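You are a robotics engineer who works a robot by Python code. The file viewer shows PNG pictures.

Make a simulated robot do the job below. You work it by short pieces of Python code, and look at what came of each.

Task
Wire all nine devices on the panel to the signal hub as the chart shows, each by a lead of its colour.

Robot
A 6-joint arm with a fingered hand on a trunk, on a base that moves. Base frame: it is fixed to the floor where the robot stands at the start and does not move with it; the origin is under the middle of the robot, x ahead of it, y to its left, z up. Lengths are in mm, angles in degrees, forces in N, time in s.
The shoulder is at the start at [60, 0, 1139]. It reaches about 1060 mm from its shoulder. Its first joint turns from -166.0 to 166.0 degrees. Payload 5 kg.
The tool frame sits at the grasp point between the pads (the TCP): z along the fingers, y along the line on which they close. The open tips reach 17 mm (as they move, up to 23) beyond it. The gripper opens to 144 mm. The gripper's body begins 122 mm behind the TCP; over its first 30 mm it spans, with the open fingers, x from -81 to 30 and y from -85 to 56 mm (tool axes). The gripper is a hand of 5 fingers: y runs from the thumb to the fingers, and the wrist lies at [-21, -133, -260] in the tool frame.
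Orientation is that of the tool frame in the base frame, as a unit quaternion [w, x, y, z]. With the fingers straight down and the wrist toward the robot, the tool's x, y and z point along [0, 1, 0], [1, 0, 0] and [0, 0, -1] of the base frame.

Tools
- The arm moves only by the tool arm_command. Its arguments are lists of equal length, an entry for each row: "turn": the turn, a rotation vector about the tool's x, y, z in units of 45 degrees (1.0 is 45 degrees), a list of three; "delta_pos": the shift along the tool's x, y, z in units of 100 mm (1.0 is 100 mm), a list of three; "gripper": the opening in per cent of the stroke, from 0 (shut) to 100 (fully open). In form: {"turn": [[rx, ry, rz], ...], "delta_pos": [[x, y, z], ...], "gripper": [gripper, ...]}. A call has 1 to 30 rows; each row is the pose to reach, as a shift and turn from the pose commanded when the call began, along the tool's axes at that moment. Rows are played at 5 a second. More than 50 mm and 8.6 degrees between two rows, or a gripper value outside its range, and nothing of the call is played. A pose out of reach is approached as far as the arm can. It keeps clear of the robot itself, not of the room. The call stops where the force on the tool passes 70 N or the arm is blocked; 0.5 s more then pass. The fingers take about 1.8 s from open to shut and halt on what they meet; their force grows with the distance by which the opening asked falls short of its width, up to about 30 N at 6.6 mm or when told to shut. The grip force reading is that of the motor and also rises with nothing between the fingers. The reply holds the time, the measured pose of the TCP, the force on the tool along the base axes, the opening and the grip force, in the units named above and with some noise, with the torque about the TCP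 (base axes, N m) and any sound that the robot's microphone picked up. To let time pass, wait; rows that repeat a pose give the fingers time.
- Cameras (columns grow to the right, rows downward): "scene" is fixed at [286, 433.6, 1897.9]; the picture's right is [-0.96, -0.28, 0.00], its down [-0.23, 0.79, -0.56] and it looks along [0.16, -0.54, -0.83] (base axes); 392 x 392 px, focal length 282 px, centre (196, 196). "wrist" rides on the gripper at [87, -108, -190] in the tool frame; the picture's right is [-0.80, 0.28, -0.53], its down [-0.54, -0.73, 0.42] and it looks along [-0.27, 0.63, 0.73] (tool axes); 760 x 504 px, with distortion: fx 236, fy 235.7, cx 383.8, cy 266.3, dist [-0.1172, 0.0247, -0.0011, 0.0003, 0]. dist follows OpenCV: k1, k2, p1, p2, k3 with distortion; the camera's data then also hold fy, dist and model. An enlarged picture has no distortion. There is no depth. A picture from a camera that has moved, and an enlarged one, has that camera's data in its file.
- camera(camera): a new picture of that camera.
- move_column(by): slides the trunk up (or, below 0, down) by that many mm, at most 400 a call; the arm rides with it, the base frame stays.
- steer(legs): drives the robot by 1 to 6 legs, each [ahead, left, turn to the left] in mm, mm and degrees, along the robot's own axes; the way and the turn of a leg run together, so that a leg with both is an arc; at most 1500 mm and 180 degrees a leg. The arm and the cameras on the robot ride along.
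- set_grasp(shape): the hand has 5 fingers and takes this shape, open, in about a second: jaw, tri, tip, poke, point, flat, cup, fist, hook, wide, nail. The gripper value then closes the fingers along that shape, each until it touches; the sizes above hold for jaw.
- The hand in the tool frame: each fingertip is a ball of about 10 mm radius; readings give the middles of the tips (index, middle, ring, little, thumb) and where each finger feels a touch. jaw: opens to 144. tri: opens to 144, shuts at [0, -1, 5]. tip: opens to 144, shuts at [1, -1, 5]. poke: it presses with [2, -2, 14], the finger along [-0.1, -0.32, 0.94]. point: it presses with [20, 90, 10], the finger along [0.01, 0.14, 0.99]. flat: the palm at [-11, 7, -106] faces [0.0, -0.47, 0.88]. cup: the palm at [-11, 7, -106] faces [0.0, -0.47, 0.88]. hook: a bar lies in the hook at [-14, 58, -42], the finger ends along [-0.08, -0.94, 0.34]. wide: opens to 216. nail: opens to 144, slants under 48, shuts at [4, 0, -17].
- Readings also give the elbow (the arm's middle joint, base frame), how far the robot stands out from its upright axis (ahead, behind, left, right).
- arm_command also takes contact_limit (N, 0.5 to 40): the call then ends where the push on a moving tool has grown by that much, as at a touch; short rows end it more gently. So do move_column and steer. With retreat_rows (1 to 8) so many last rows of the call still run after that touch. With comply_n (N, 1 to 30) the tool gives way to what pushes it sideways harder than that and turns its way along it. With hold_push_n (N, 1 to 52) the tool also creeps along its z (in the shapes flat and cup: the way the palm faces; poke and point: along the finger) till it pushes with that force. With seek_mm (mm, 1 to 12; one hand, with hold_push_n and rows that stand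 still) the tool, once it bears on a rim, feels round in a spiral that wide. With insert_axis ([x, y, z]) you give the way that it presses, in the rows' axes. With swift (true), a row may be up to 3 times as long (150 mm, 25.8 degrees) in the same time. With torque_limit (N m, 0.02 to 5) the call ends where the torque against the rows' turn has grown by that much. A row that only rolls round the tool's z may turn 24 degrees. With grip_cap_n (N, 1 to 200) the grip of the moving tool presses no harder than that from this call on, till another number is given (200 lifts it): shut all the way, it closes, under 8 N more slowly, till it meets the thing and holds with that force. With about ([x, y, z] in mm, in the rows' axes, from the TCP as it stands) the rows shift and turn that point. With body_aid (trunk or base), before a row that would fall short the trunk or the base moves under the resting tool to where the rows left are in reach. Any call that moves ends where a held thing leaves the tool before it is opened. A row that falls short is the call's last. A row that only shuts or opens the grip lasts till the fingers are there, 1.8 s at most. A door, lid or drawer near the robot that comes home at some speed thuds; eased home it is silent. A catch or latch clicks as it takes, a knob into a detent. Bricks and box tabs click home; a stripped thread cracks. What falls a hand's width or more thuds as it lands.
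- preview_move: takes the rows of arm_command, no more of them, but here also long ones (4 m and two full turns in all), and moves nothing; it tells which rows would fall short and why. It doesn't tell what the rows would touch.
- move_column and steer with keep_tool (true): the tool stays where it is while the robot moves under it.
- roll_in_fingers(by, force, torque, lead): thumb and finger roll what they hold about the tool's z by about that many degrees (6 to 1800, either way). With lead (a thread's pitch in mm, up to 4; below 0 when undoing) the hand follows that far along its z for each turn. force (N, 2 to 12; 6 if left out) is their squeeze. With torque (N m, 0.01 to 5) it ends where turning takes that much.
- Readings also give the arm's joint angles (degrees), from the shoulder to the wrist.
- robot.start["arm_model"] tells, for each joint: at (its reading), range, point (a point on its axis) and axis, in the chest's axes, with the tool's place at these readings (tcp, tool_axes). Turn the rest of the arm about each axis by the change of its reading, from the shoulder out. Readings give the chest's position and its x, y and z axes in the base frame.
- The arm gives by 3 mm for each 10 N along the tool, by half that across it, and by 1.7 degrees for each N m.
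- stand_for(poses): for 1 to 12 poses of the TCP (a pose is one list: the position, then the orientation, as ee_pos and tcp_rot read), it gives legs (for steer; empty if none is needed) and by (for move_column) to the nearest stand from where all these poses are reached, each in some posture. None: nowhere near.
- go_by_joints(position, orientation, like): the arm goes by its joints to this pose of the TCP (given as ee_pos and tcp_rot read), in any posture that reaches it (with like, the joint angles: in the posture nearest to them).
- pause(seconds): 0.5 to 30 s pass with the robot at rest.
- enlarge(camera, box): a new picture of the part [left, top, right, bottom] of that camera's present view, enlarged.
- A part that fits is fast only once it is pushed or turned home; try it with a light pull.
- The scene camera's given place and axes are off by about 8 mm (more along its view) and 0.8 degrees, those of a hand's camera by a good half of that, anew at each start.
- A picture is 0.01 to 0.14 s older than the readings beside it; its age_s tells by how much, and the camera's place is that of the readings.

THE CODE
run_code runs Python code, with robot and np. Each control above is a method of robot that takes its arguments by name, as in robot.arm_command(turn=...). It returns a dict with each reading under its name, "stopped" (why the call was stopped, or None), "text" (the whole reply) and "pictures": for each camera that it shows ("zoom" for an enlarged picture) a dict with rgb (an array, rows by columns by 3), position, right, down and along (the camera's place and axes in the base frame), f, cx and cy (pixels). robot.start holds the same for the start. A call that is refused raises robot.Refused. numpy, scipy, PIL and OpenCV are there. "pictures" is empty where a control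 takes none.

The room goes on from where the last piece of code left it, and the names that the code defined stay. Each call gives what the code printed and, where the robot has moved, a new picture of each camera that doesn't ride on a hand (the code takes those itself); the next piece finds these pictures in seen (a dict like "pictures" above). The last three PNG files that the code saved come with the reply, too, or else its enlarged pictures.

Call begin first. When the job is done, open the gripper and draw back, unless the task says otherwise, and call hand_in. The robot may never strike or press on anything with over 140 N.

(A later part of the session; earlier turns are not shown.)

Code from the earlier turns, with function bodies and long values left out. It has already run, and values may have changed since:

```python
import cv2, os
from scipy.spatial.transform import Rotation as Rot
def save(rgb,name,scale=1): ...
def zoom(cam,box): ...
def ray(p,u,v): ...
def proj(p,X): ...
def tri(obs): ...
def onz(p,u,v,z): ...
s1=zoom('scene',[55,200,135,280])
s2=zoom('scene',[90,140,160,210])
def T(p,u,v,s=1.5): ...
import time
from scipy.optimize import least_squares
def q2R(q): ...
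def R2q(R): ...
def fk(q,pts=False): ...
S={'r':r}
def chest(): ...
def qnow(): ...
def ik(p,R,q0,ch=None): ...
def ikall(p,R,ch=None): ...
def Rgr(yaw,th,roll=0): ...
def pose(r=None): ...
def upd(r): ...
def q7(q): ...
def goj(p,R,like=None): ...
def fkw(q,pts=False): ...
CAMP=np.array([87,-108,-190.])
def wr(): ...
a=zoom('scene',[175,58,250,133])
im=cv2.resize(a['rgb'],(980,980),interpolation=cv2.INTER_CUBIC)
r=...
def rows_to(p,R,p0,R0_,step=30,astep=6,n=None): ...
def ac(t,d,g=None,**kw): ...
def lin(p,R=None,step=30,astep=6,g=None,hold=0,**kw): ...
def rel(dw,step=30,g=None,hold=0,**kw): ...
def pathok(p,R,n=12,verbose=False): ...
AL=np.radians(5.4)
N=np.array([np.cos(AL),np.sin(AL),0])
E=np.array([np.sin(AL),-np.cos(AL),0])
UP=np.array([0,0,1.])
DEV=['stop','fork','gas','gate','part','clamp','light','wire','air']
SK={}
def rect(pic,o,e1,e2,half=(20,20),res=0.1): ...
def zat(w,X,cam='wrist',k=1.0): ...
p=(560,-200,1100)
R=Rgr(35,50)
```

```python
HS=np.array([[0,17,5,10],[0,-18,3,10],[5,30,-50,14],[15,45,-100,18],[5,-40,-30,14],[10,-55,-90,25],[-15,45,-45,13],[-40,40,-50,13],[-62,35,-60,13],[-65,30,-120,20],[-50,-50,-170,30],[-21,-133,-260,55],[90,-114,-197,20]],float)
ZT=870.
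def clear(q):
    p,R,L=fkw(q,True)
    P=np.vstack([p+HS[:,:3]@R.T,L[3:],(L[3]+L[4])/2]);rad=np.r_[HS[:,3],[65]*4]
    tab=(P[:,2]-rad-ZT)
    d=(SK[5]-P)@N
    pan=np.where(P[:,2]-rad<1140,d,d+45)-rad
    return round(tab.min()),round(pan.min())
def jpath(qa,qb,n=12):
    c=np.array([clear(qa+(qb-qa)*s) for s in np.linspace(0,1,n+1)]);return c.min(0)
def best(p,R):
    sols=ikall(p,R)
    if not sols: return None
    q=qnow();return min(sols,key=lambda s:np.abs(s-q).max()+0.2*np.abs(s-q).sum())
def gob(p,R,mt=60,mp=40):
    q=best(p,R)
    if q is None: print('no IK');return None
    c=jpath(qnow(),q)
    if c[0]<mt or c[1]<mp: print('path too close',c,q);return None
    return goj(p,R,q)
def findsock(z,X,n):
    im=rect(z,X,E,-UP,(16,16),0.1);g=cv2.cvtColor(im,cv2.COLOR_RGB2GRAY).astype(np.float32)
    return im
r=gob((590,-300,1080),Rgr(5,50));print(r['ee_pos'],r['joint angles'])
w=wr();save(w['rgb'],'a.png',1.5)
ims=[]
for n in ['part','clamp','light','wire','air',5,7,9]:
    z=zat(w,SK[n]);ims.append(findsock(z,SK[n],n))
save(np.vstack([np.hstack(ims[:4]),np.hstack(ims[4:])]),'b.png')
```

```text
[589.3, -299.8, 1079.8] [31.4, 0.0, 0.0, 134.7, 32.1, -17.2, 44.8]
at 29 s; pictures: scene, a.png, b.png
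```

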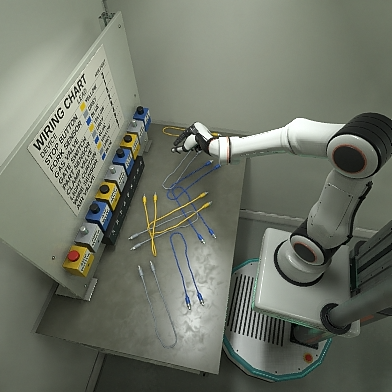

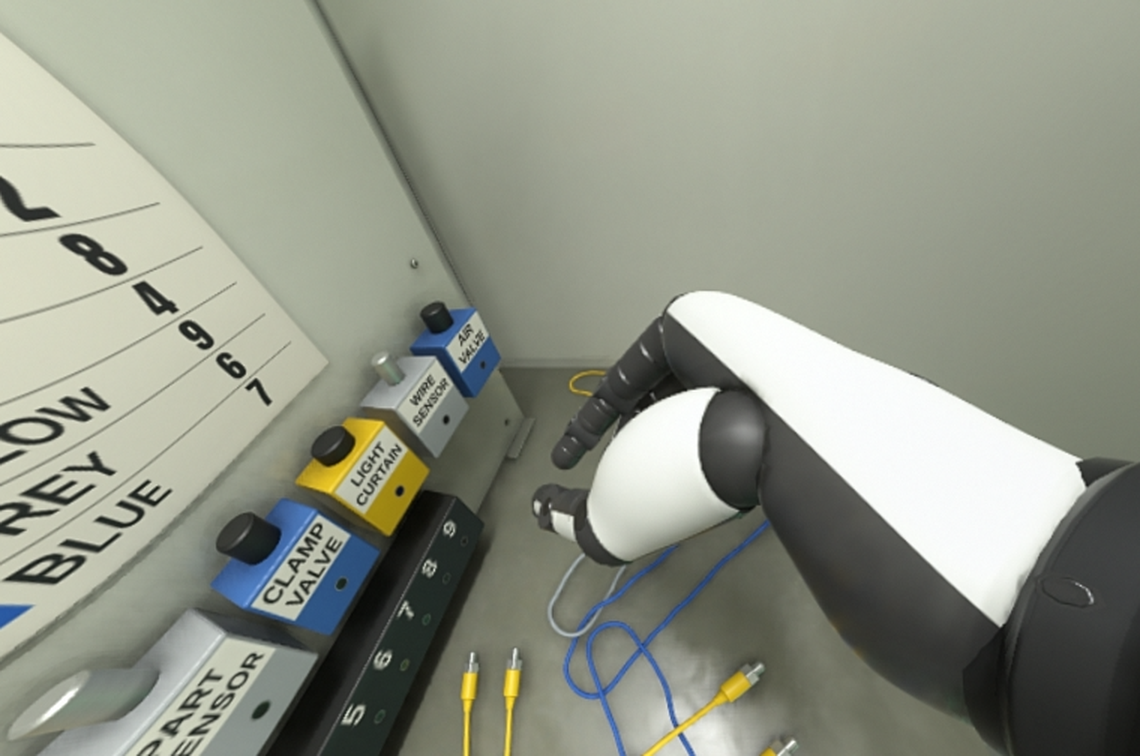

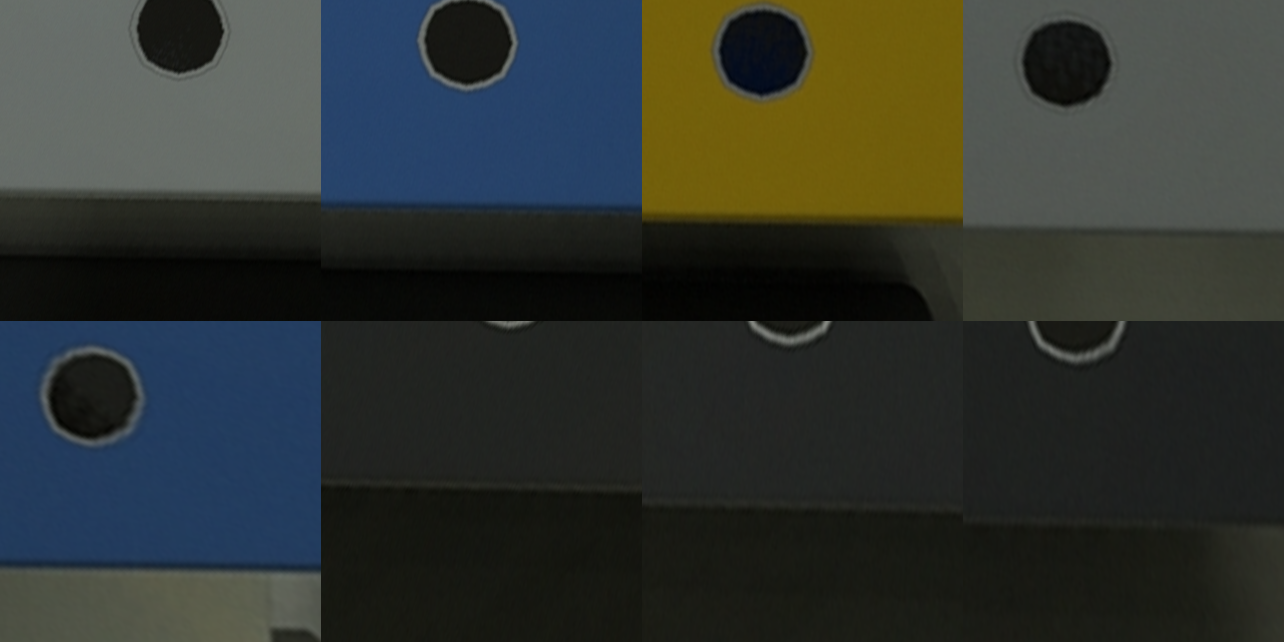

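```python
def ringker(r0,res):
    n=int(7/res);y,x=np.mgrid[-n:n+1,-n:n+1]*res;r=np.hypot(x,y)
    a=np.exp(-((r-r0-0.33)/0.25)**2);b=np.exp(-((r-r0+0.45)/0.3)**2)
    return (a/a.sum()-b/b.sum()).astype(np.float32)
def findsock(z,X,half=28,res=0.125):
    im=rect(z,X,E,-UP,(half,half),res);g=np.log(im.astype(np.float32).min(2)+12)
    bestv=(-9,)
    for r0 in (3.9,4.05,4.2,4.35,4.5):
        c=cv2.filter2D(g,-1,ringker(r0,res));m=int(5/res);c[:m]=c[-m:]=-9;c[:,:m]=c[:,-m:]=-9
        j,i=np.unravel_index(c.argmax(),c.shape)
        if c[j,i]>bestv[0]:
            di=0.5*(c[j,i-1]-c[j,i+1])/(c[j,i-1]-2*c[j,i]+c[j,i+1]);dj=0.5*(c[j-1,i]-c[j+1,i])/(c[j-1,i]-2*c[j,i]+c[j+1,i])
            bestv=(c[j,i],i+di,j+dj,r0)
    sc_,i,j,r0=bestv
    P=X+E*(i*res-half)-UP*(j*res-half)
    im=im.copy();cv2.circle(im,(int(round(i)),int(round(j))),2,(255,0,0),-1)
    return P,float(sc_),r0,im
def camM(w):
    M=np.stack([w['right'],w['down'],w['along']],1);u,_,vt=np.linalg.svd(M);return u@vt
OBS=[];VIEW=[]
def survey(names,half=28):
    upd(robot.pause(seconds=0.6));w=wr();ims=[];vi=len(VIEW);VIEW.append((w,pose(),qnow()))
    for n in names:
        X=SK[n];d=X-w['position']
        if d@w['along']<60: continue
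        u,v=proj(w,X)
        if not(40<u<720 and 25<v<480) or abs(d@w['right'])>1.4*(d@w['along']) or abs(d@w['down'])>1.2*(d@w['along']): continue
        z=zat(w,X);P,s,r0,im=findsock(z,X,half)
        dc=camM(w).T@(P-w['position']);dc/=np.linalg.norm(dc)
        OBS.append(dict(v=vi,n=n,dc=dc,s=s,r0=r0))
        im=cv2.resize(im,(150,150),interpolation=cv2.INTER_AREA);cv2.putText(im,f'{n} {s:.2f} {r0}',(2,145),0,0.45,(255,255,255));ims.append(im)
    return ims,w
def mosaic(ims,name,cols=9):
    ims=list(ims)
    while len(ims)%cols: ims.append(np.zeros_like(ims[0]))
    save(np.vstack([np.hstack(ims[i:i+cols]) for i in range(0,len(ims),cols)]),name)
ALL=DEV+list(range(1,10))
ims,w=survey(ALL,20)
for n in SK: SK[n]=SK[n]-N*6+UP*2
OBS=[];VIEW=[]
allims=[]
ims,w=survey(ALL,20);allims+=ims
for p,R in [((590,-300,1150),Rgr(10,65)),((600,-100,1080),Rgr(5,50)),((600,100,1080),Rgr(5,50))]:
    r=gob(p,R)
    if r: 
        ims,w=survey(ALL,20);allims+=ims;print(r['ee_pos'],r['joint angles'])
mosaic(allims,'a.png')
```

```text
[590.0, -300.1, 1149.1] [38.4, -4.1, 0.0, 137.5, -12.2, -28.7, 96.4]
[599.7, -99.7, 1079.3] [-2.8, -6.4, 0.0, 141.5, 92.5, -41.7, 19.6]
[599.7, 100.0, 1079.9] [-34.1, 3.4, 0.0, 131.0, 122.0, -68.1, 28.0]
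at 41 s; pictures: scene, a.png
```

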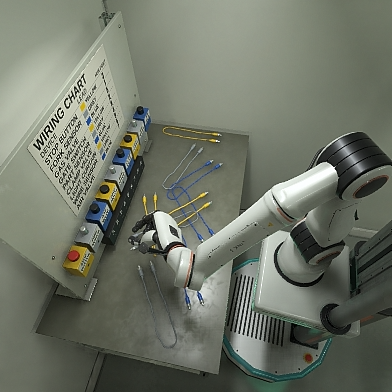

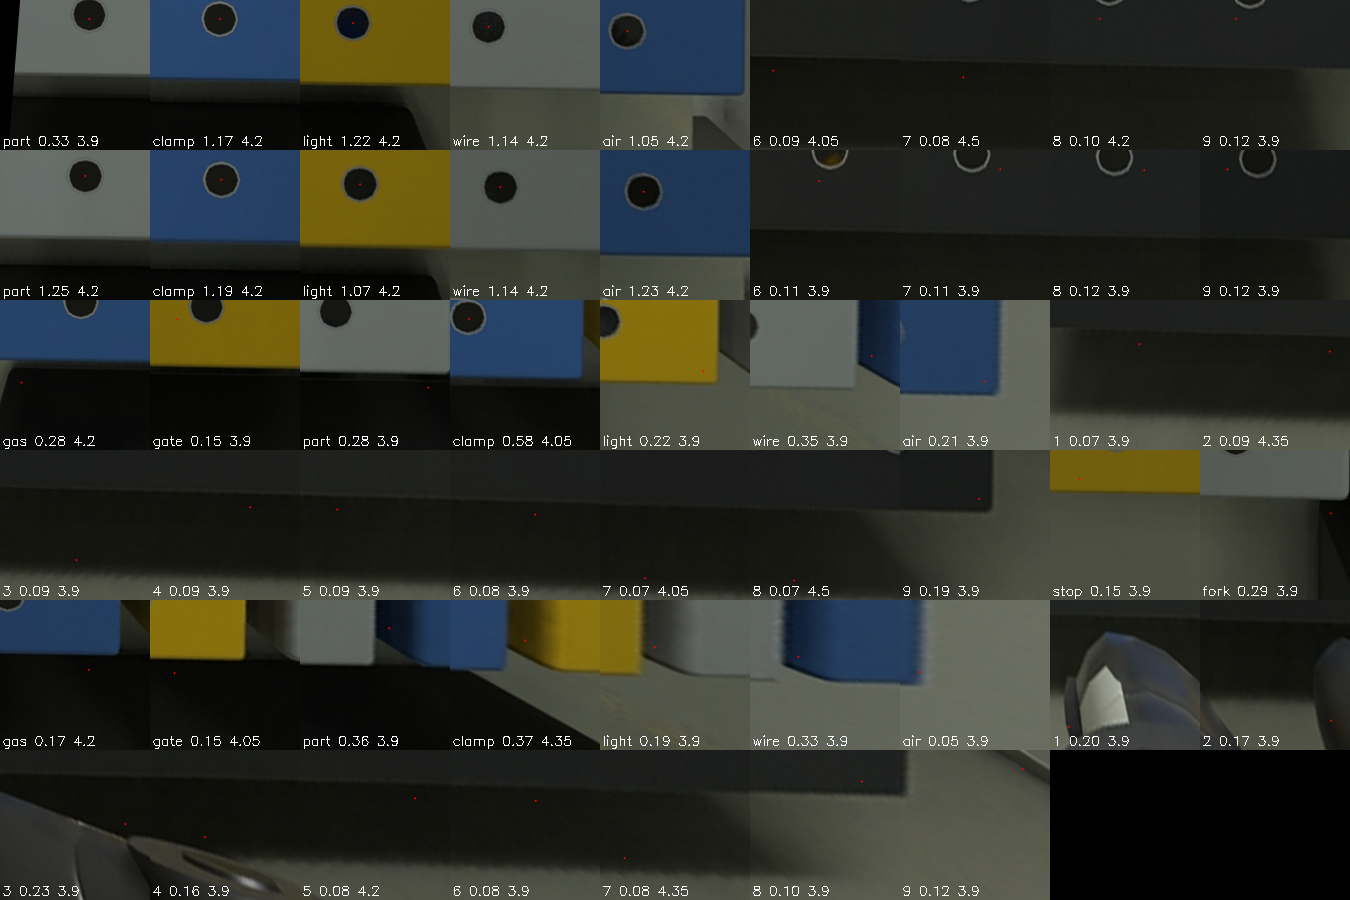

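```python
def triobs(n,smin=0.8):
    A=np.zeros((3,3));b=np.zeros(3);k=0
    for o in OBS:
        if o['n']==n and o['s']>smin:
            w=VIEW[o['v']][0];d=camM(w)@o['dc'];M=np.eye(3)-np.outer(d,d);A+=M;b+=M@w['position'];k+=1
    return np.linalg.solve(A,b) if k>1 else None
for n in DEV:
    X=triobs(n)
    if X is not None: print(n,X,X-SK[n],(X-SK[n])@N)
for n in SK: SK[n]=SK[n]+N*17-UP*2
OBS=[];VIEW=[]
ims,w=survey(ALL,28);mosaic(ims,'a.png')
```

```text
clamp [ 759.9  -177.21 1040.2 ] [ 31.3    4.39 -13.  ] 31.577241037832177
light [ 756.77 -261.79 1048.33] [20.5   0.95 -4.87] 20.49761624686405
wire [ 762.4  -344.76 1049.17] [18.46 -0.88 -4.03] 18.29571156905766
air [ 769.02 -428.02 1048.99] [17.41 -3.01 -4.21] 17.04975143424372
at 41 s; pictures: scene, a.png
```

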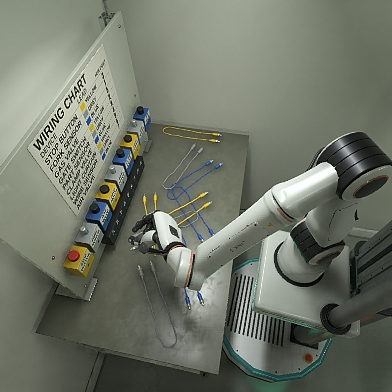

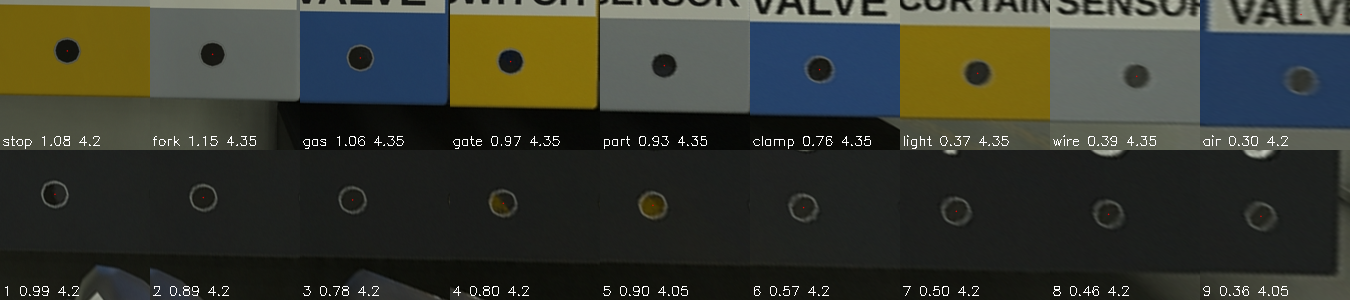

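```python
allims=[]
for p,R in [((620,180,1100),Rgr(5,32)),((600,100,1100),Rgr(40,35)),((600,-50,1100),Rgr(70,30)),((620,-100,1000),Rgr(5,35)),((600,-150,1080),Rgr(5,55,25)),((600,-250,1080),Rgr(5,45,-25)),((620,-380,1080),Rgr(5,35)),((590,-300,1100),Rgr(50,45))]:
    r=gob(p,R)
    if r: 
        ims,w=survey(ALL,28);allims+=ims;print(r['ee_pos'],r['joint angles'],len(ims))
mosaic([cv2.resize(i,(110,110),interpolation=cv2.INTER_AREA) for i in allims],'a.png',12)
```

```text
[620.6, 179.7, 1099.8] [-37.3, 12.7, 0.0, 106.5, 151.1, -81.4, 0.2] 18
[599.4, 99.3, 1099.9] [-15.9, -10.4, 0.0, 133.8, 123.6, -27.5, -42.7] 18
[600.1, -52.0, 1100.7] [21.8, -3.1, 0.0, 124.4, 46.8, 35.2, -43.0] 18
[618.4, -100.9, 999.8] [-2.7, 7.1, 0.0, 131.8, 107.4, -41.8, 0.4] 16
[600.0, -151.2, 1080.3] [18.7, -7.9, 0.0, 138.7, 110.9, -4.4, -13.9] 16
[599.6, -251.5, 1080.7] [13.4, 4.0, 0.0, 140.5, 64.3, -56.6, 29.6] 10
[619.6, -378.9, 1080.0] [34.5, 10.2, 0.0, 114.0, 130.9, -14.3, -66.2] 6
[590.0, -300.4, 1098.9] [50.8, 12.6, 0.0, 112.9, 62.0, 50.7, -62.2] 16
at 66 s; pictures: scene, a.png
```

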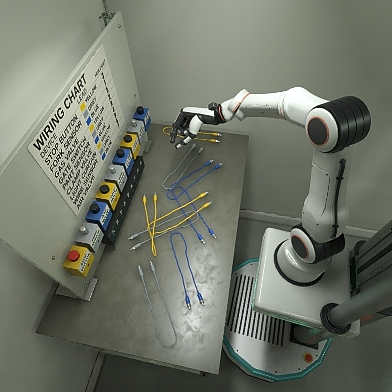

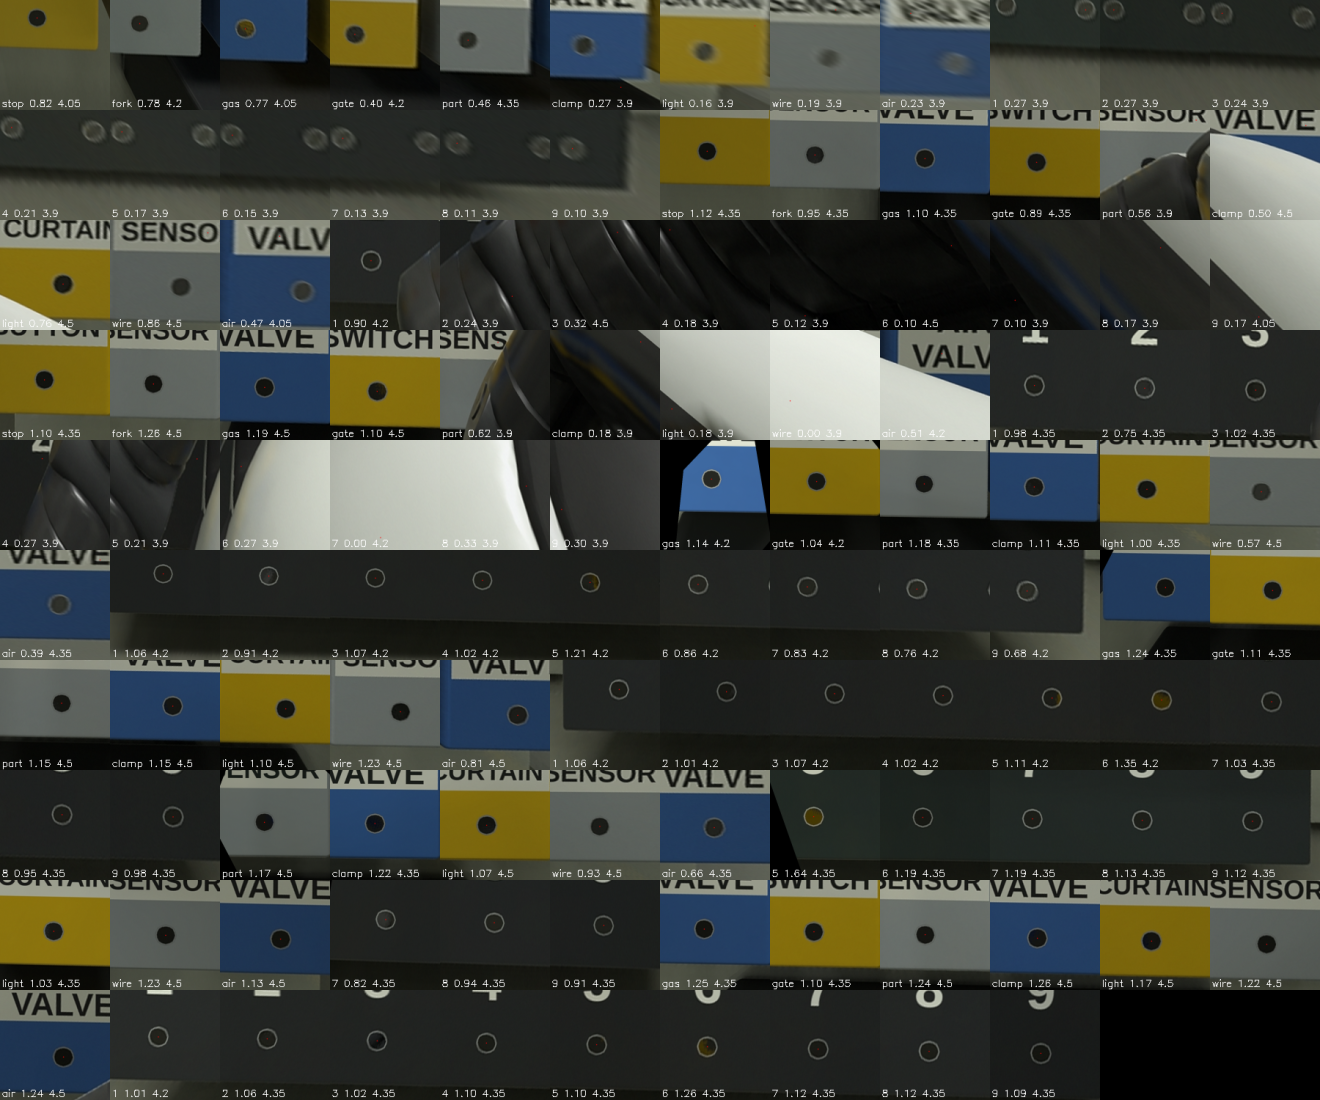

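```python
good=[o for o in OBS if o['s']>0.65]
def model(x):
    al=np.radians(x[3]);n=np.array([np.cos(al),np.sin(al),0]);e=np.array([np.sin(al),-np.cos(al),0]);D={}
    for i,k in enumerate(DEV): D[k]=x[:3]+e*x[4]*(i-4)
    for i in range(1,10): D[i]=x[:3]+e*(x[5]*(i-5)+x[6])+n*x[7]+UP*x[8]
    return D,n,e
def resid(x,pv,fs):
    D,_,_=model(x);dR=Rot.from_rotvec(np.radians(x[12:15])).as_matrix();out=[]
    for o in good:
        w=VIEW[o['v']][0];M=camM(w);c=w['position']+M@x[9:12];M=M@dR
        if pv:
            y=x[16+6*o['v']:22+6*o['v']];c=c+y[:3];M=M@cv2.Rodrigues(np.radians(y[3:]))[0]
        d=o['dc']*np.array([1+x[15]*fs,1+x[15]*fs,1]);d/=np.linalg.norm(d)
        v=M.T@(D[o['n']]-c);out+=list(np.cross(v,d)/0.1)
    if pv:
        y=x[16:].reshape(-1,6);out+=list((y/np.array([.5,.5,.5,.08,.08,.08])).ravel())
    out+=list(x[9:12]/5)+list(x[12:15]/0.5)+[x[15]/0.02]
    return np.array(out)
x0=np.r_[SK['part'],5.4,82,42,0,0,-114,np.zeros(7)]
for pv,fs in [(0,0),(0,1),(1,0),(1,1)]:
    s=least_squares(resid,np.r_[x0,np.zeros(6*len(VIEW)*pv)],args=(pv,fs),loss='soft_l1')
    rr=s.fun[:3*len(good)].reshape(-1,3)*0.1
    print(pv,fs,s.x[:15],s.x[15],'rms',np.sqrt((rr**2).sum(1).mean()),'max',np.linalg.norm(rr,axis=1).max())
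    if pv: print(s.x[16:].reshape(-1,6))
    if pv and not fs: XC=s.x.copy()
```

```text
0 0 [ 736.54 -104.3  1043.79    4.48   81.89   41.99   -0.23    0.3  -115.1     6.11    1.      9.83   -0.09    0.27   -0.22] 0.0 rms 3.2102846154592606 max 29.55761291558717
0 1 [ 736.47 -104.36 1043.88    4.48   81.9    41.99   -0.32    0.31 -115.13    6.1     0.93   10.47   -0.1     0.28   -0.22] 0.002494124872000957 rms 3.235842151770361 max 29.83312889968285
1 0 [ 736.62 -104.18 1045.17    4.44   81.96   41.99   -0.05    0.13 -114.97    5.54    0.65    8.42   -0.02    0.3    -0.19] 7.318778528829985e-19 rms 3.1212829789599503 max 29.599487638042703
[[-0.15  0.34  0.6   0.02 -0.03  0.01]
 [ 0.44 -0.5   0.15  0.09 -0.03  0.01]
 [-0.2  -0.03  0.23 -0.03 -0.03  0.02]
 [ 0.08 -0.07  0.02 -0.05  0.05 -0.01]
 [-0.45 -1.   -0.15  0.01  0.05 -0.  ]
 [-0.34  0.41  0.07 -0.03 -0.04 -0.  ]
 [-0.14 -0.04 -0.63 -0.06  0.09 -0.  ]
 [ 0.54  0.13 -0.37  0.08 -0.09  0.01]
 [ 0.4   0.24  0.01 -0.    0.05 -0.03]]
1 1 [ 736.54 -104.28 1045.26    4.43   81.99   42.01   -0.14    0.13 -115.04    5.74    0.49    8.62   -0.04    0.3    -0.17] 0.0014171891728235841 rms 3.116739833462861 max 29.555778310020944
[[-0.14  0.34  0.69  0.01 -0.04  0.01]
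 [ 0.48 -0.43  0.19  0.08 -0.03  0.01]
 [-0.21 -0.03  0.2  -0.03 -0.05  0.02]
 [ 0.13 -0.08 -0.15 -0.05  0.03 -0.01]
 [-0.45 -0.93 -0.06  0.    0.06 -0.  ]
 [-0.23  0.38  0.14 -0.03 -0.02 -0.01]
 [-0.28 -0.04 -0.57 -0.05  0.1   0.  ]
 [ 0.5   0.11 -0.31  0.09 -0.07  0.01]
 [ 0.37  0.24 -0.07  0.01  0.05 -0.03]]
at 66 s; pictures: none, as the robot has not moved
```

```python
rr=resid(XC,1,0)[:3*len(good)].reshape(-1,3)*0.1;e=np.linalg.norm(rr,axis=1)
print([(o['v'],o['n'],round(x,2)) for o,x in zip(good,e) if x>0.3])
good=[o for o,x in zip(good,e) if x<0.5]
for pv,fs in [(0,0),(1,0),(1,1)]:
    s=least_squares(resid,np.r_[XC[:16],np.zeros(6*len(VIEW)*pv)],args=(pv,fs))
    rr=s.fun[:3*len(good)].reshape(-1,3)*0.1
    print(pv,fs,s.x[:15],s.x[15],'rms',np.sqrt((rr**2).sum(1).mean()),'max',np.linalg.norm(rr,axis=1).max())
    if pv and not fs:
        XC=s.x.copy();print(s.x[16:].reshape(-1,6));C=np.linalg.inv(s.jac.T@s.jac);print(np.sqrt(np.diag(C))[:15])
w,(p,R),_=VIEW[-1]
print('cam offset in tool',R.T@camM(w)@XC[9:12])
```

```text
[(2, 'light', np.float64(0.6)), (2, 'wire', np.float64(29.6))]
0 0 [ 736.31 -103.97 1044.4     4.49   81.99   42.02   -0.33    0.38 -115.02    6.73    0.94    9.04   -0.09    0.17   -0.18] 0.0 rms 0.7342592186789813 max 1.4189899324851383
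1 0 [ 736.78 -104.09 1045.22    4.44   81.99   42.     -0.04    0.1  -114.99    5.3     0.57    8.31   -0.01    0.32   -0.2 ] 6.895175485429125e-21 rms 0.05986982391832855 max 0.129323720828014
[[-0.18  0.47  0.53  0.02 -0.04  0.01]
 [ 0.39 -0.38  0.21  0.07 -0.04  0.01]
 [-0.19  0.32  0.2  -0.01  0.   -0.  ]
 [ 0.1  -0.11  0.09 -0.06  0.05  0.  ]
 [-0.49 -0.91 -0.18  0.01  0.05  0.  ]
 [-0.37  0.49  0.04 -0.04 -0.04 -0.  ]
 [-0.18 -0.1  -0.61 -0.06  0.08 -0.01]
 [ 0.51  0.12 -0.3   0.07 -0.09  0.01]
 [ 0.41  0.11  0.02 -0.01  0.04 -0.03]]
[0.51 0.44 0.79 0.05 0.08 0.05 0.04 0.14 0.15 0.47 0.55 0.72 0.04 0.06 0.06]
1 1 [ 736.71 -104.18 1045.3     4.43   82.01   42.02   -0.12    0.1  -115.05    5.49    0.42    8.52   -0.03    0.32   -0.18] 0.0013320452029155615 rms 0.05892708611642465 max 0.13319189975355927
cam offset in tool [-6.73  6.32  3.51]
at 66 s; pictures: none, as the robot has not moved
```

```python
SK,N,E=model(XC);PY=XC[3]
CT=XC[9:12].copy();CR=Rot.from_rotvec(np.radians(XC[12:15])).as_matrix()
def fix(p):
    q=dict(p);M=camM(p);q['position']=p['position']+M@CT;M=M@CR
    q['right'],q['down'],q['along']=M.T;return q
def wr(): return fix(robot.camera(camera='wrist')['pictures']['wrist'])
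def zoom(cam,box):
    z=robot.enlarge(camera=cam,box=[int(round(b)) for b in box])['pictures']['zoom']
    return fix(z) if cam=='wrist' else fixs(z)
def fixs(z): return z
Xy=np.array([685,-165,872.])
print(ikall((600,-170,960),Rgr(-65,32)))
r=gob((600,-200,980),Rgr(5,32));upd(robot.pause(seconds=0.6))
w=wr();zA=zat(w,Xy);save(zA['rgb'],'a.png',1.5)
r=gob((570,-170,980),Rgr(5,32,45));upd(robot.pause(seconds=0.6))
w=wr();zB=zat(w,Xy);save(zB['rgb'],'b.png',1.5);save(w['rgb'],'c.png',1.5)
print(zA['position'],zB['position'])
```

```text
[array([ -2.7 ,  37.92,  90.27, -69.77, 100.89, 153.16])]
[ 561.79  -99.6  1181.34] [ 545.42 -241.9  1193.02]
at 73 s; pictures: scene, a.png, b.png, c.png
```

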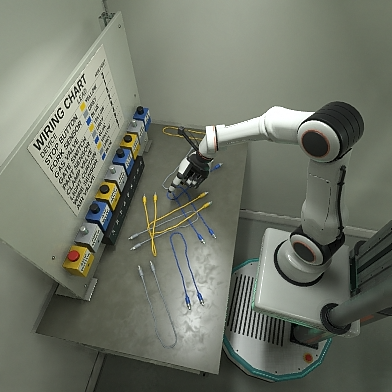

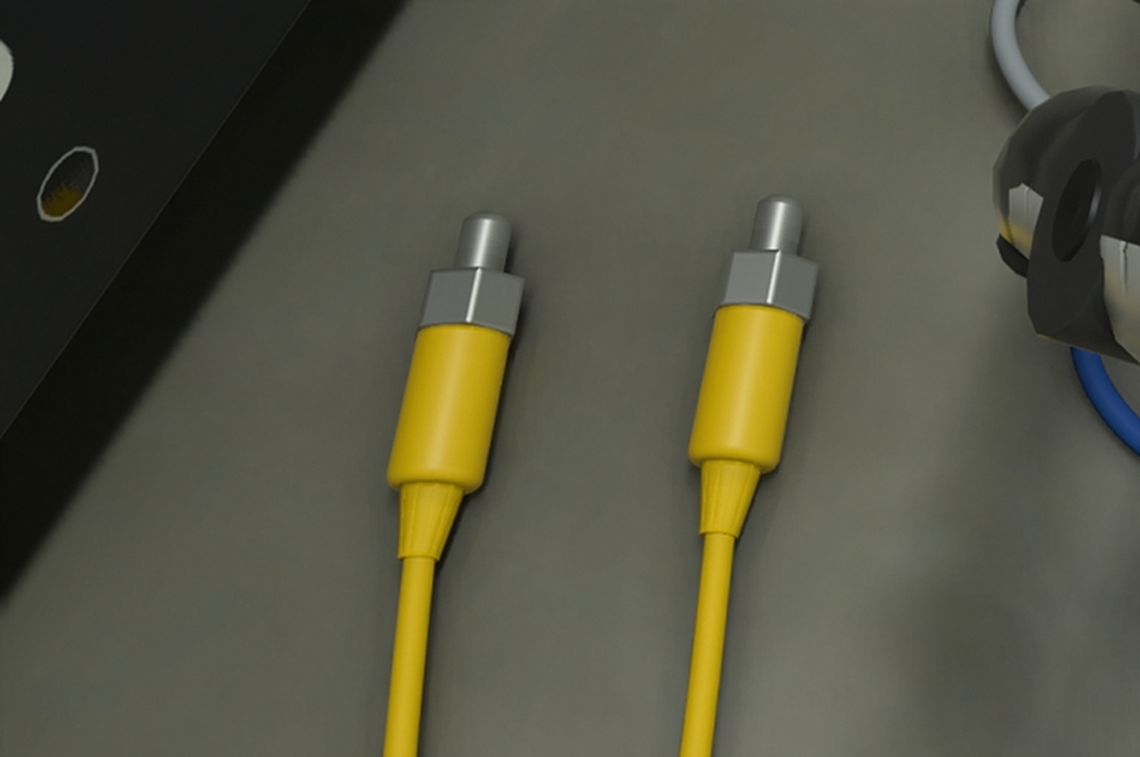

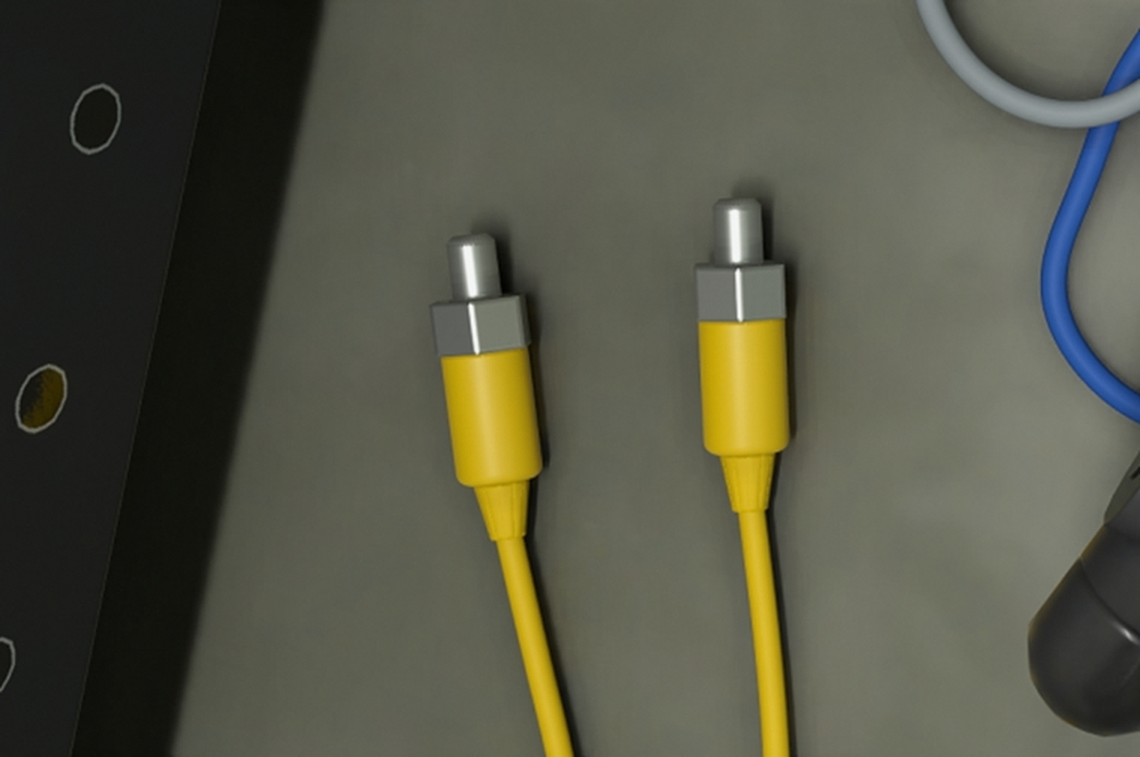

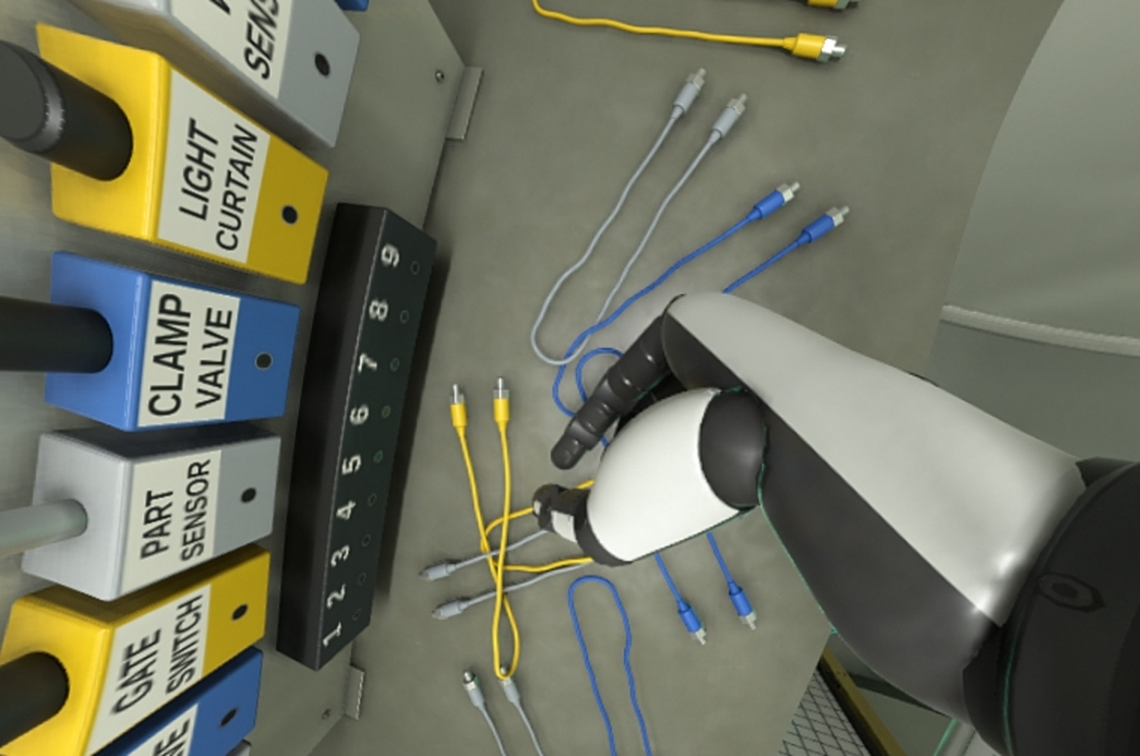

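```python
f={'tip1':[(488,217),(470,237)],'rel1':[(418,556),(511,539)],'tip2':[(781,200),(737,200)],'rel2':[(718,535),(752,511)],'rf1':[(478,268),(472,302)],'rb1':[(470,324),(477,354)],'rf2':[(778,251),(738,266)],'rb2':[(770,305),(740,321)]}
P={}
for k,(a,b) in f.items():
    P[k],e=tri([T(zA,*a),T(zB,*b)]);print(k,P[k],e)
print(np.linalg.norm(P['tip1']-P['rel1']),np.linalg.norm(P['tip2']-P['rel2']))
a=P['tip2']-P['rel2'];a/=np.linalg.norm(a);print(a)
v=P['tip2']-zB['position'];s_=np.cross(a,v);s_/=np.linalg.norm(s_)
im=rect(zB,P['tip2']-a*25,a,s_,(35,15),0.05)
for i in range(0,1401,100): cv2.line(im,(i,0),(i,20),(255,0,0),1);cv2.line(im,(i,580),(i,600),(255,0,0),1)
save(im,'a.png')
```

```text
tip1 [ 717.06 -179.71  864.85] [0.92, 0.92]
rel1 [ 695.53 -130.89  861.99] [1.2, 1.2]
tip2 [ 672.53 -201.42  864.79] [0.84, 0.84]
rel2 [ 654.89 -150.89  861.4 ] [0.93, 0.93]
rf1 [ 710.45 -170.31  870.59] [0.97, 0.97]
rb1 [ 706.47 -162.13  870.62] [0.59, 0.59]
rf2 [ 666.69 -191.69  870.3 ] [0.68, 0.68]
rb2 [ 663.24 -183.13  870.76] [0.56, 0.56]
53.430481554414534 53.62746653510177
[ 0.33 -0.94  0.06]
at 73 s; pictures: a.png
```

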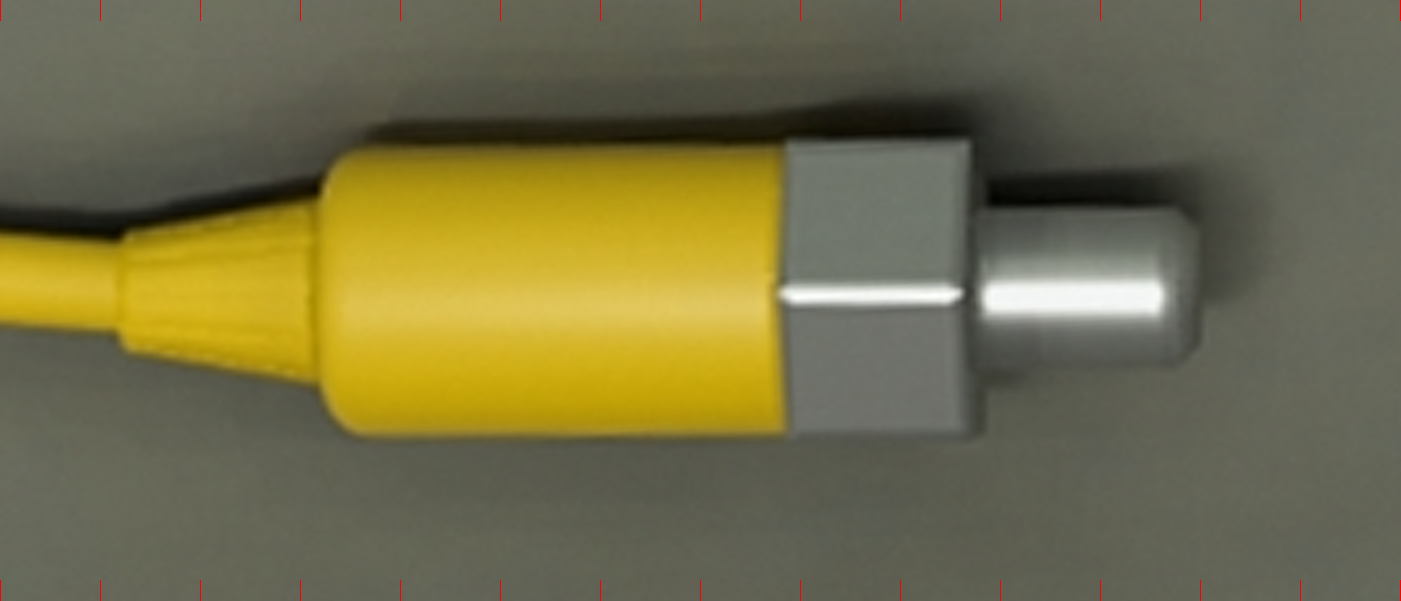

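```python
ZT=856.;ZP=863.2
r=gob((450,-600,1200),Rgr(-20,20)) or gob((500,-550,1200),Rgr(5,20))
sc=robot.camera(camera='scene')['pictures']['scene']
# rough start from the hand-picked points
ob=[(T(s1,247,477),'stop'),(T(s1,321,303),'fork'),(T(s1,388,146),'gas'),(T(s2,807-588,505),'gate'),(T(s2,870-588,354),'part'),(T(s2,929-588,216),'clamp'),(T(s2,983-588,88),'light'),(T(s1,445,262),1),(T(s1,474,190),2),(T(s2,924-588,496),5),(T(s2,1026-588,234),9)]
M0=camM(sc);C0=sc['position'].copy()
ob=[(M0.T@ray(*o)[1],SK[n]) for o,n in ob]
ob+=[(M0.T@ray(*T(s2,1043-588,452))[1],P['tip1']),(M0.T@ray(*T(s2,1136-588,438))[1],P['tip2'])]
def fs_(x):
    M=M0@Rot.from_rotvec(np.radians(x[3:])).as_matrix();c=C0+x[:3]
    return np.r_[np.concatenate([np.cross(M.T@(X-c),d)/0.5 for d,X in ob]),x[:3]/8,x[3:]/0.8]
s=least_squares(fs_,np.zeros(6));print(s.x,np.abs(s.fun[:-6]).max()*.5);XS=s.x
def fixs(z):
    q=dict(z);q['position']=C0+XS[:3];q['right'],q['down'],q['along']=(M0@Rot.from_rotvec(np.radians(XS[3:])).as_matrix()).T;return q
def topmap(x0=250,x1=800,y0=-700,y1=400,res=0.8,z=None,name='map.png',grid=True):
    z=ZP if z is None else z
    ys=np.arange(y1,y0,-res);xs=np.arange(x1,x0,-res)
    X=np.stack(np.broadcast_arrays(xs[:,None],ys[None,:],z),-1).astype(float)
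    s0=fixs(robot.camera(camera='scene')['pictures']['scene']);uv=proj(s0,X)
    out=np.zeros(X.shape,np.uint8)
    u0,v0=np.clip(uv.reshape(-1,2).min(0),0,391);u1,v1=np.clip(uv.reshape(-1,2).max(0),0,391)
    for u in np.arange(u0,u1,76):
        for v in np.arange(v0,v1,76):
            m=(uv[...,0]>=u)&(uv[...,0]<u+76)&(uv[...,1]>=v)&(uv[...,1]<v+76)
            if m.sum()<10: continue
            uu=min(max(u-2,0),312);vv=min(max(v-2,0),312)
            zz=zoom('scene',[uu,vv,uu+80,vv+80]);q=proj(zz,X).astype(np.float32)
            out[m]=cv2.remap(zz['rgb'],q[...,0],q[...,1],cv2.INTER_LINEAR)[m]
    S['map']=out.copy()
    if grid:
        for y in range(int(np.ceil(y0/100))*100,int(y1)+1,100):
            u=int((y1-y)/res);cv2.putText(out,str(y),(u-15,out.shape[0]-5),0,0.45,(255,255,255))
            for x in range(int(np.ceil(x0/100))*100,int(x1)+1,100):
                cv2.drawMarker(out,(u,int((x1-x)/res)),(255,80,80),cv2.MARKER_CROSS,7)
        for x in range(int(np.ceil(x0/100))*100,int(x1)+1,100): cv2.putText(out,str(x),(2,int((x1-x)/res)+4),0,0.45,(255,255,255))
    save(out,name);S['m2w']=lambda u,v:np.array([x1-v*res,y1-u*res,z])
topmap()
```

```text
[ 2.43 -6.94 -2.57 -0.54 -0.4   1.21] 1.2587154541867491
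at 76 s; pictures: scene, map.png
```

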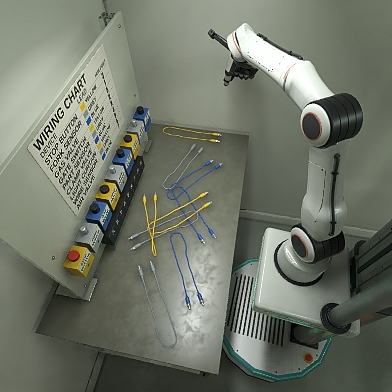

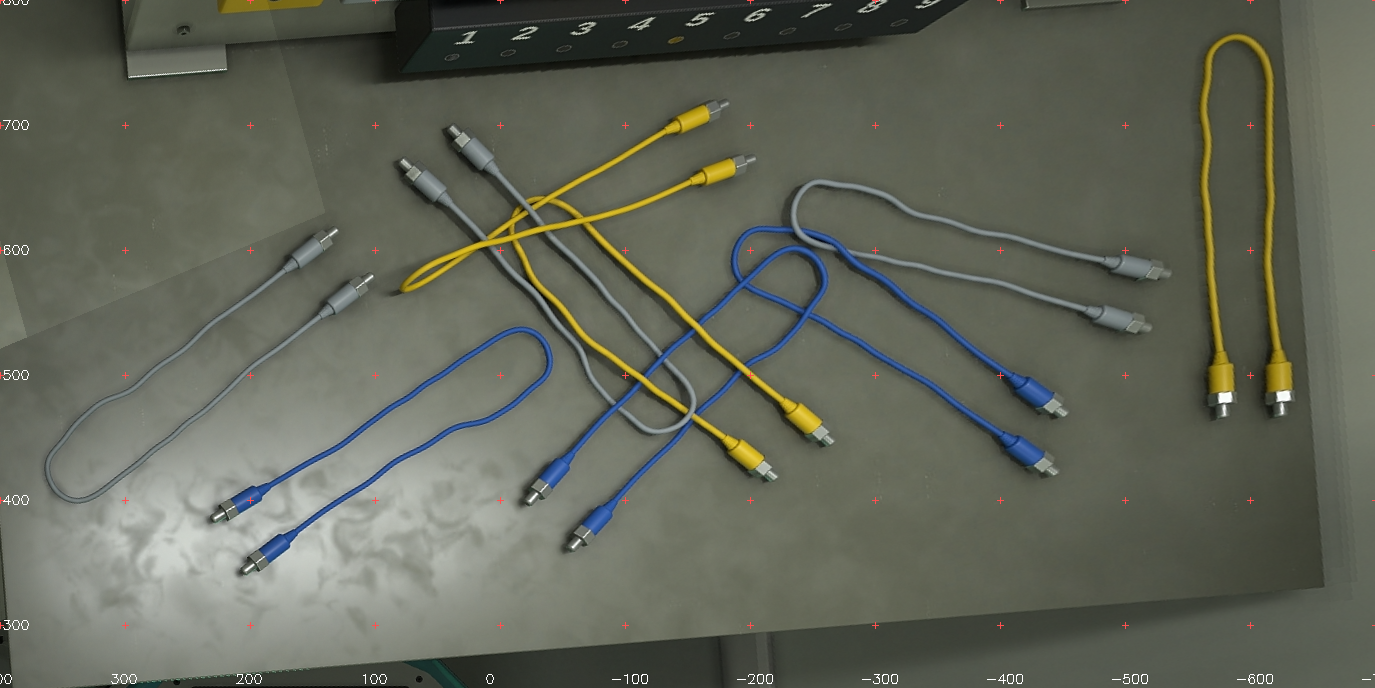

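```python
px={'gA1':(337,231,285,268),'gA2':(372,277,321,316),'bA1':(211,520,269,488),'bA2':(241,572,296,534),'gB1':(449,126,497,172),'gB2':(399,160,448,202),'yA1':(728,103,667,130),'yA2':(755,159,692,181),'yB1':(831,441,784,402),'yB2':(774,479,726,438),'bB1':(526,503,570,456),'bB2':(567,549,613,503),'bC1':(1066,413,1014,375),'bC2':(1055,473,1002,434),'gC1':(1170,274,1105,260),'gC2':(1151,328,1087,310),'yC1':(1223,417,1219,351),'yC2':(1280,416,1279,350)}
def frompx(u1,v1,u2,v2):
    a=S['m2w'](u1,v1);b=S['m2w'](u2,v2);d=(a-b)/np.linalg.norm(a-b)
    return (a+b)/2+d*27,np.degrees(np.arctan2(d[1],d[0]))
PL={k:frompx(*v) for k,v in px.items()}
def avec(yaw): return np.array([np.cos(np.radians(yaw)),np.sin(np.radians(yaw)),0])
for k,(t,yaw) in PL.items():
    p=t-avec(yaw)*32+UP*8
    print(k,t,round(yaw),[(np.round(q).astype(int).tolist(),clear(q)) for q in ikall(p,Rgr(yaw,32))])
a=zoom('scene',[225,120,335,240]);save(a['rgb'],'a.png',2)
```

```text
gA1 [616.05 129.2  863.2 ] -55 [([-33, 56, 72, -64, 113, 161], (1, 16))]
gA2 [579.2  101.35 863.2 ] -53 [([-33, 48, 87, -60, 103, 167], (1, 58))]
bA1 [383.76 231.64 863.2 ] 119 [([-1, 18, 146, -66, -49, 81], (1, 216)), ([0, 18, 146, 88, 49, -125], (1, 216))]
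bA2 [342.25 207.41 863.2 ] 125 []
gB1 [699.48  41.09 863.2 ] 46 [([0, 28, 127, 23, -26, 43], (1, 27))]
gB2 [672.77  81.7  863.2 ] 49 [([-4, 26, 131, 24, -28, 44], (1, 48))]
yA1 [ 717.73 -182.69  863.2 ] -66 [([-4, 63, 58, -73, 110, 146], (1, -103))]
yA2 [ 672.9  -204.29  863.2 ] -71 [([-1, 58, 68, -70, 106, 152], (1, -74))]
yB1 [ 445.56 -266.78  863.2 ] -130 [([19, 53, 78, -151, -117, 75], (1, 12))]
yB2 [ 415.66 -220.53  863.2 ] -131 [([16, 48, 88, -152, -111, 75], (1, 37))]
bB1 [396.69 -19.95 863.2 ] 137 [([33, 32, 119, -111, -75, 97], (1, 189)), ([33, 32, 119, 27, 75, -125], (1, 189))]
bB2 [360.11 -52.91 863.2 ] 135 [([40, 30, 122, -114, -76, 94], (1, 231)), ([40, 30, 122, 23, 76, -129], (1, 231))]
bC1 [ 468.87 -453.8   863.2 ] -126 [([31, 70, 45, -152, -135, 68], (1, 6)), ([31, 70, 45, -73, 135, 147], (1, 6))]
bC2 [ 421.2  -444.55  863.2 ] -126 [([33, 60, 64, -161, -121, 62], (1, 52)), ([33, 60, 64, -64, 121, 159], (1, 52))]
gC1 [ 580.71 -536.39  863.2 ] -102 []
gC2 [ 537.49 -521.19  863.2 ] -106 [([30, 78, 30, -83, 131, 130], (1, -24))]
yC1 [ 465.85 -578.43  863.2 ] -177 []
yC2 [ 466.6  -624.01  863.2 ] -179 []
at 76 s; pictures: a.png
```

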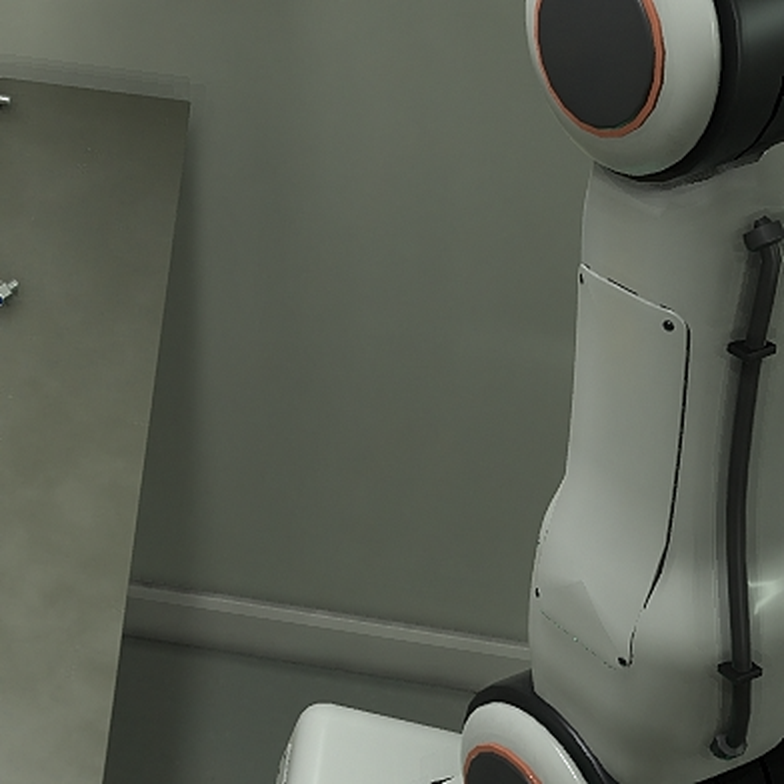

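```python
print(onz(*T(a,125,636,2),0),onz(*T(a,470,688,2),0))
def iks2(p,R,ch):
    out=[];az=-np.degrees(np.arctan2(p[1]-ch[0][1],p[0]-ch[0][0]-60))
    for q in ([az,30,110,100,-50,0],[az,40,90,-100,-80,100],[az,30,110,40,60,-110],[az,40,90,-70,80,140],[az,40,90,-30,110,-140],[az,30,120,20,-30,40]):
        q,e=ik(p,R,q,ch)
        if e<1 and not any(np.abs(q-o).max()<2 for o in out): out.append(q)
    return out
t=time.time()
for dx,dz in [(0,0),(-130,0),(-130,-120),(0,-120)]:
    ch=(chest()[0]+np.array([dx,0,dz]),np.eye(3));print(dx,dz)
    for p in [(400,-100,870),(550,-100,870),(500,200,870),(500,-400,870)]:
        print(p,''.join(str(len(iks2(p,Rgr(yaw,32),ch))) for yaw in range(-180,180,15)))
    print([len(iks2(SK[n]-N*22,Rgr(PY,32),ch)) for n in ALL])
print(time.time()-t)
```

```text
[ 290.44 -677.32    0.  ] [-104.06 -713.22    0.  ]
0 0
(400, -100, 870) 222220001100000000222222
(550, -100, 870) 222112111211221222222222
(500, 200, 870) 222221112111111200222222
(500, -400, 870) 000221122212122222222200
[2, 2, 2, 2, 2, 2, 2, 2, 2, 2, 2, 2, 2, 2, 2, 2, 2, 2]
-130 0
(400, -100, 870) 222111111111200022222222
(550, -100, 870) 000000211222211222222220
(500, 200, 870) 220000002112221112222222
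(500, -400, 870) 000000112222112222220000
[2, 2, 2, 2, 2, 2, 2, 2, 2, 2, 2, 2, 2, 2, 2, 2, 2, 2]
-130 -120
(400, -100, 870) 221222211222200122222222
(550, -100, 870) 000000021122222222222220
(500, 200, 870) 220000002112222222222222
(500, -400, 870) 000000112222222222220000
[2, 2, 2, 2, 2, 2, 2, 2, 1, 2, 2, 2, 2, 2, 2, 2, 2, 2]
0 -120
(400, -100, 870) 222111111200000000222222
(550, -100, 870) 221222211222221222222222
(500, 200, 870) 222211222111222200222222
(500, -400, 870) 000021122222122222222200
[2, 2, 2, 2, 2, 2, 2, 2, 2, 2, 2, 2, 2, 2, 2, 2, 2, 2]
108.18933200836182
at 76 s; pictures: none, as the robot has not moved
```

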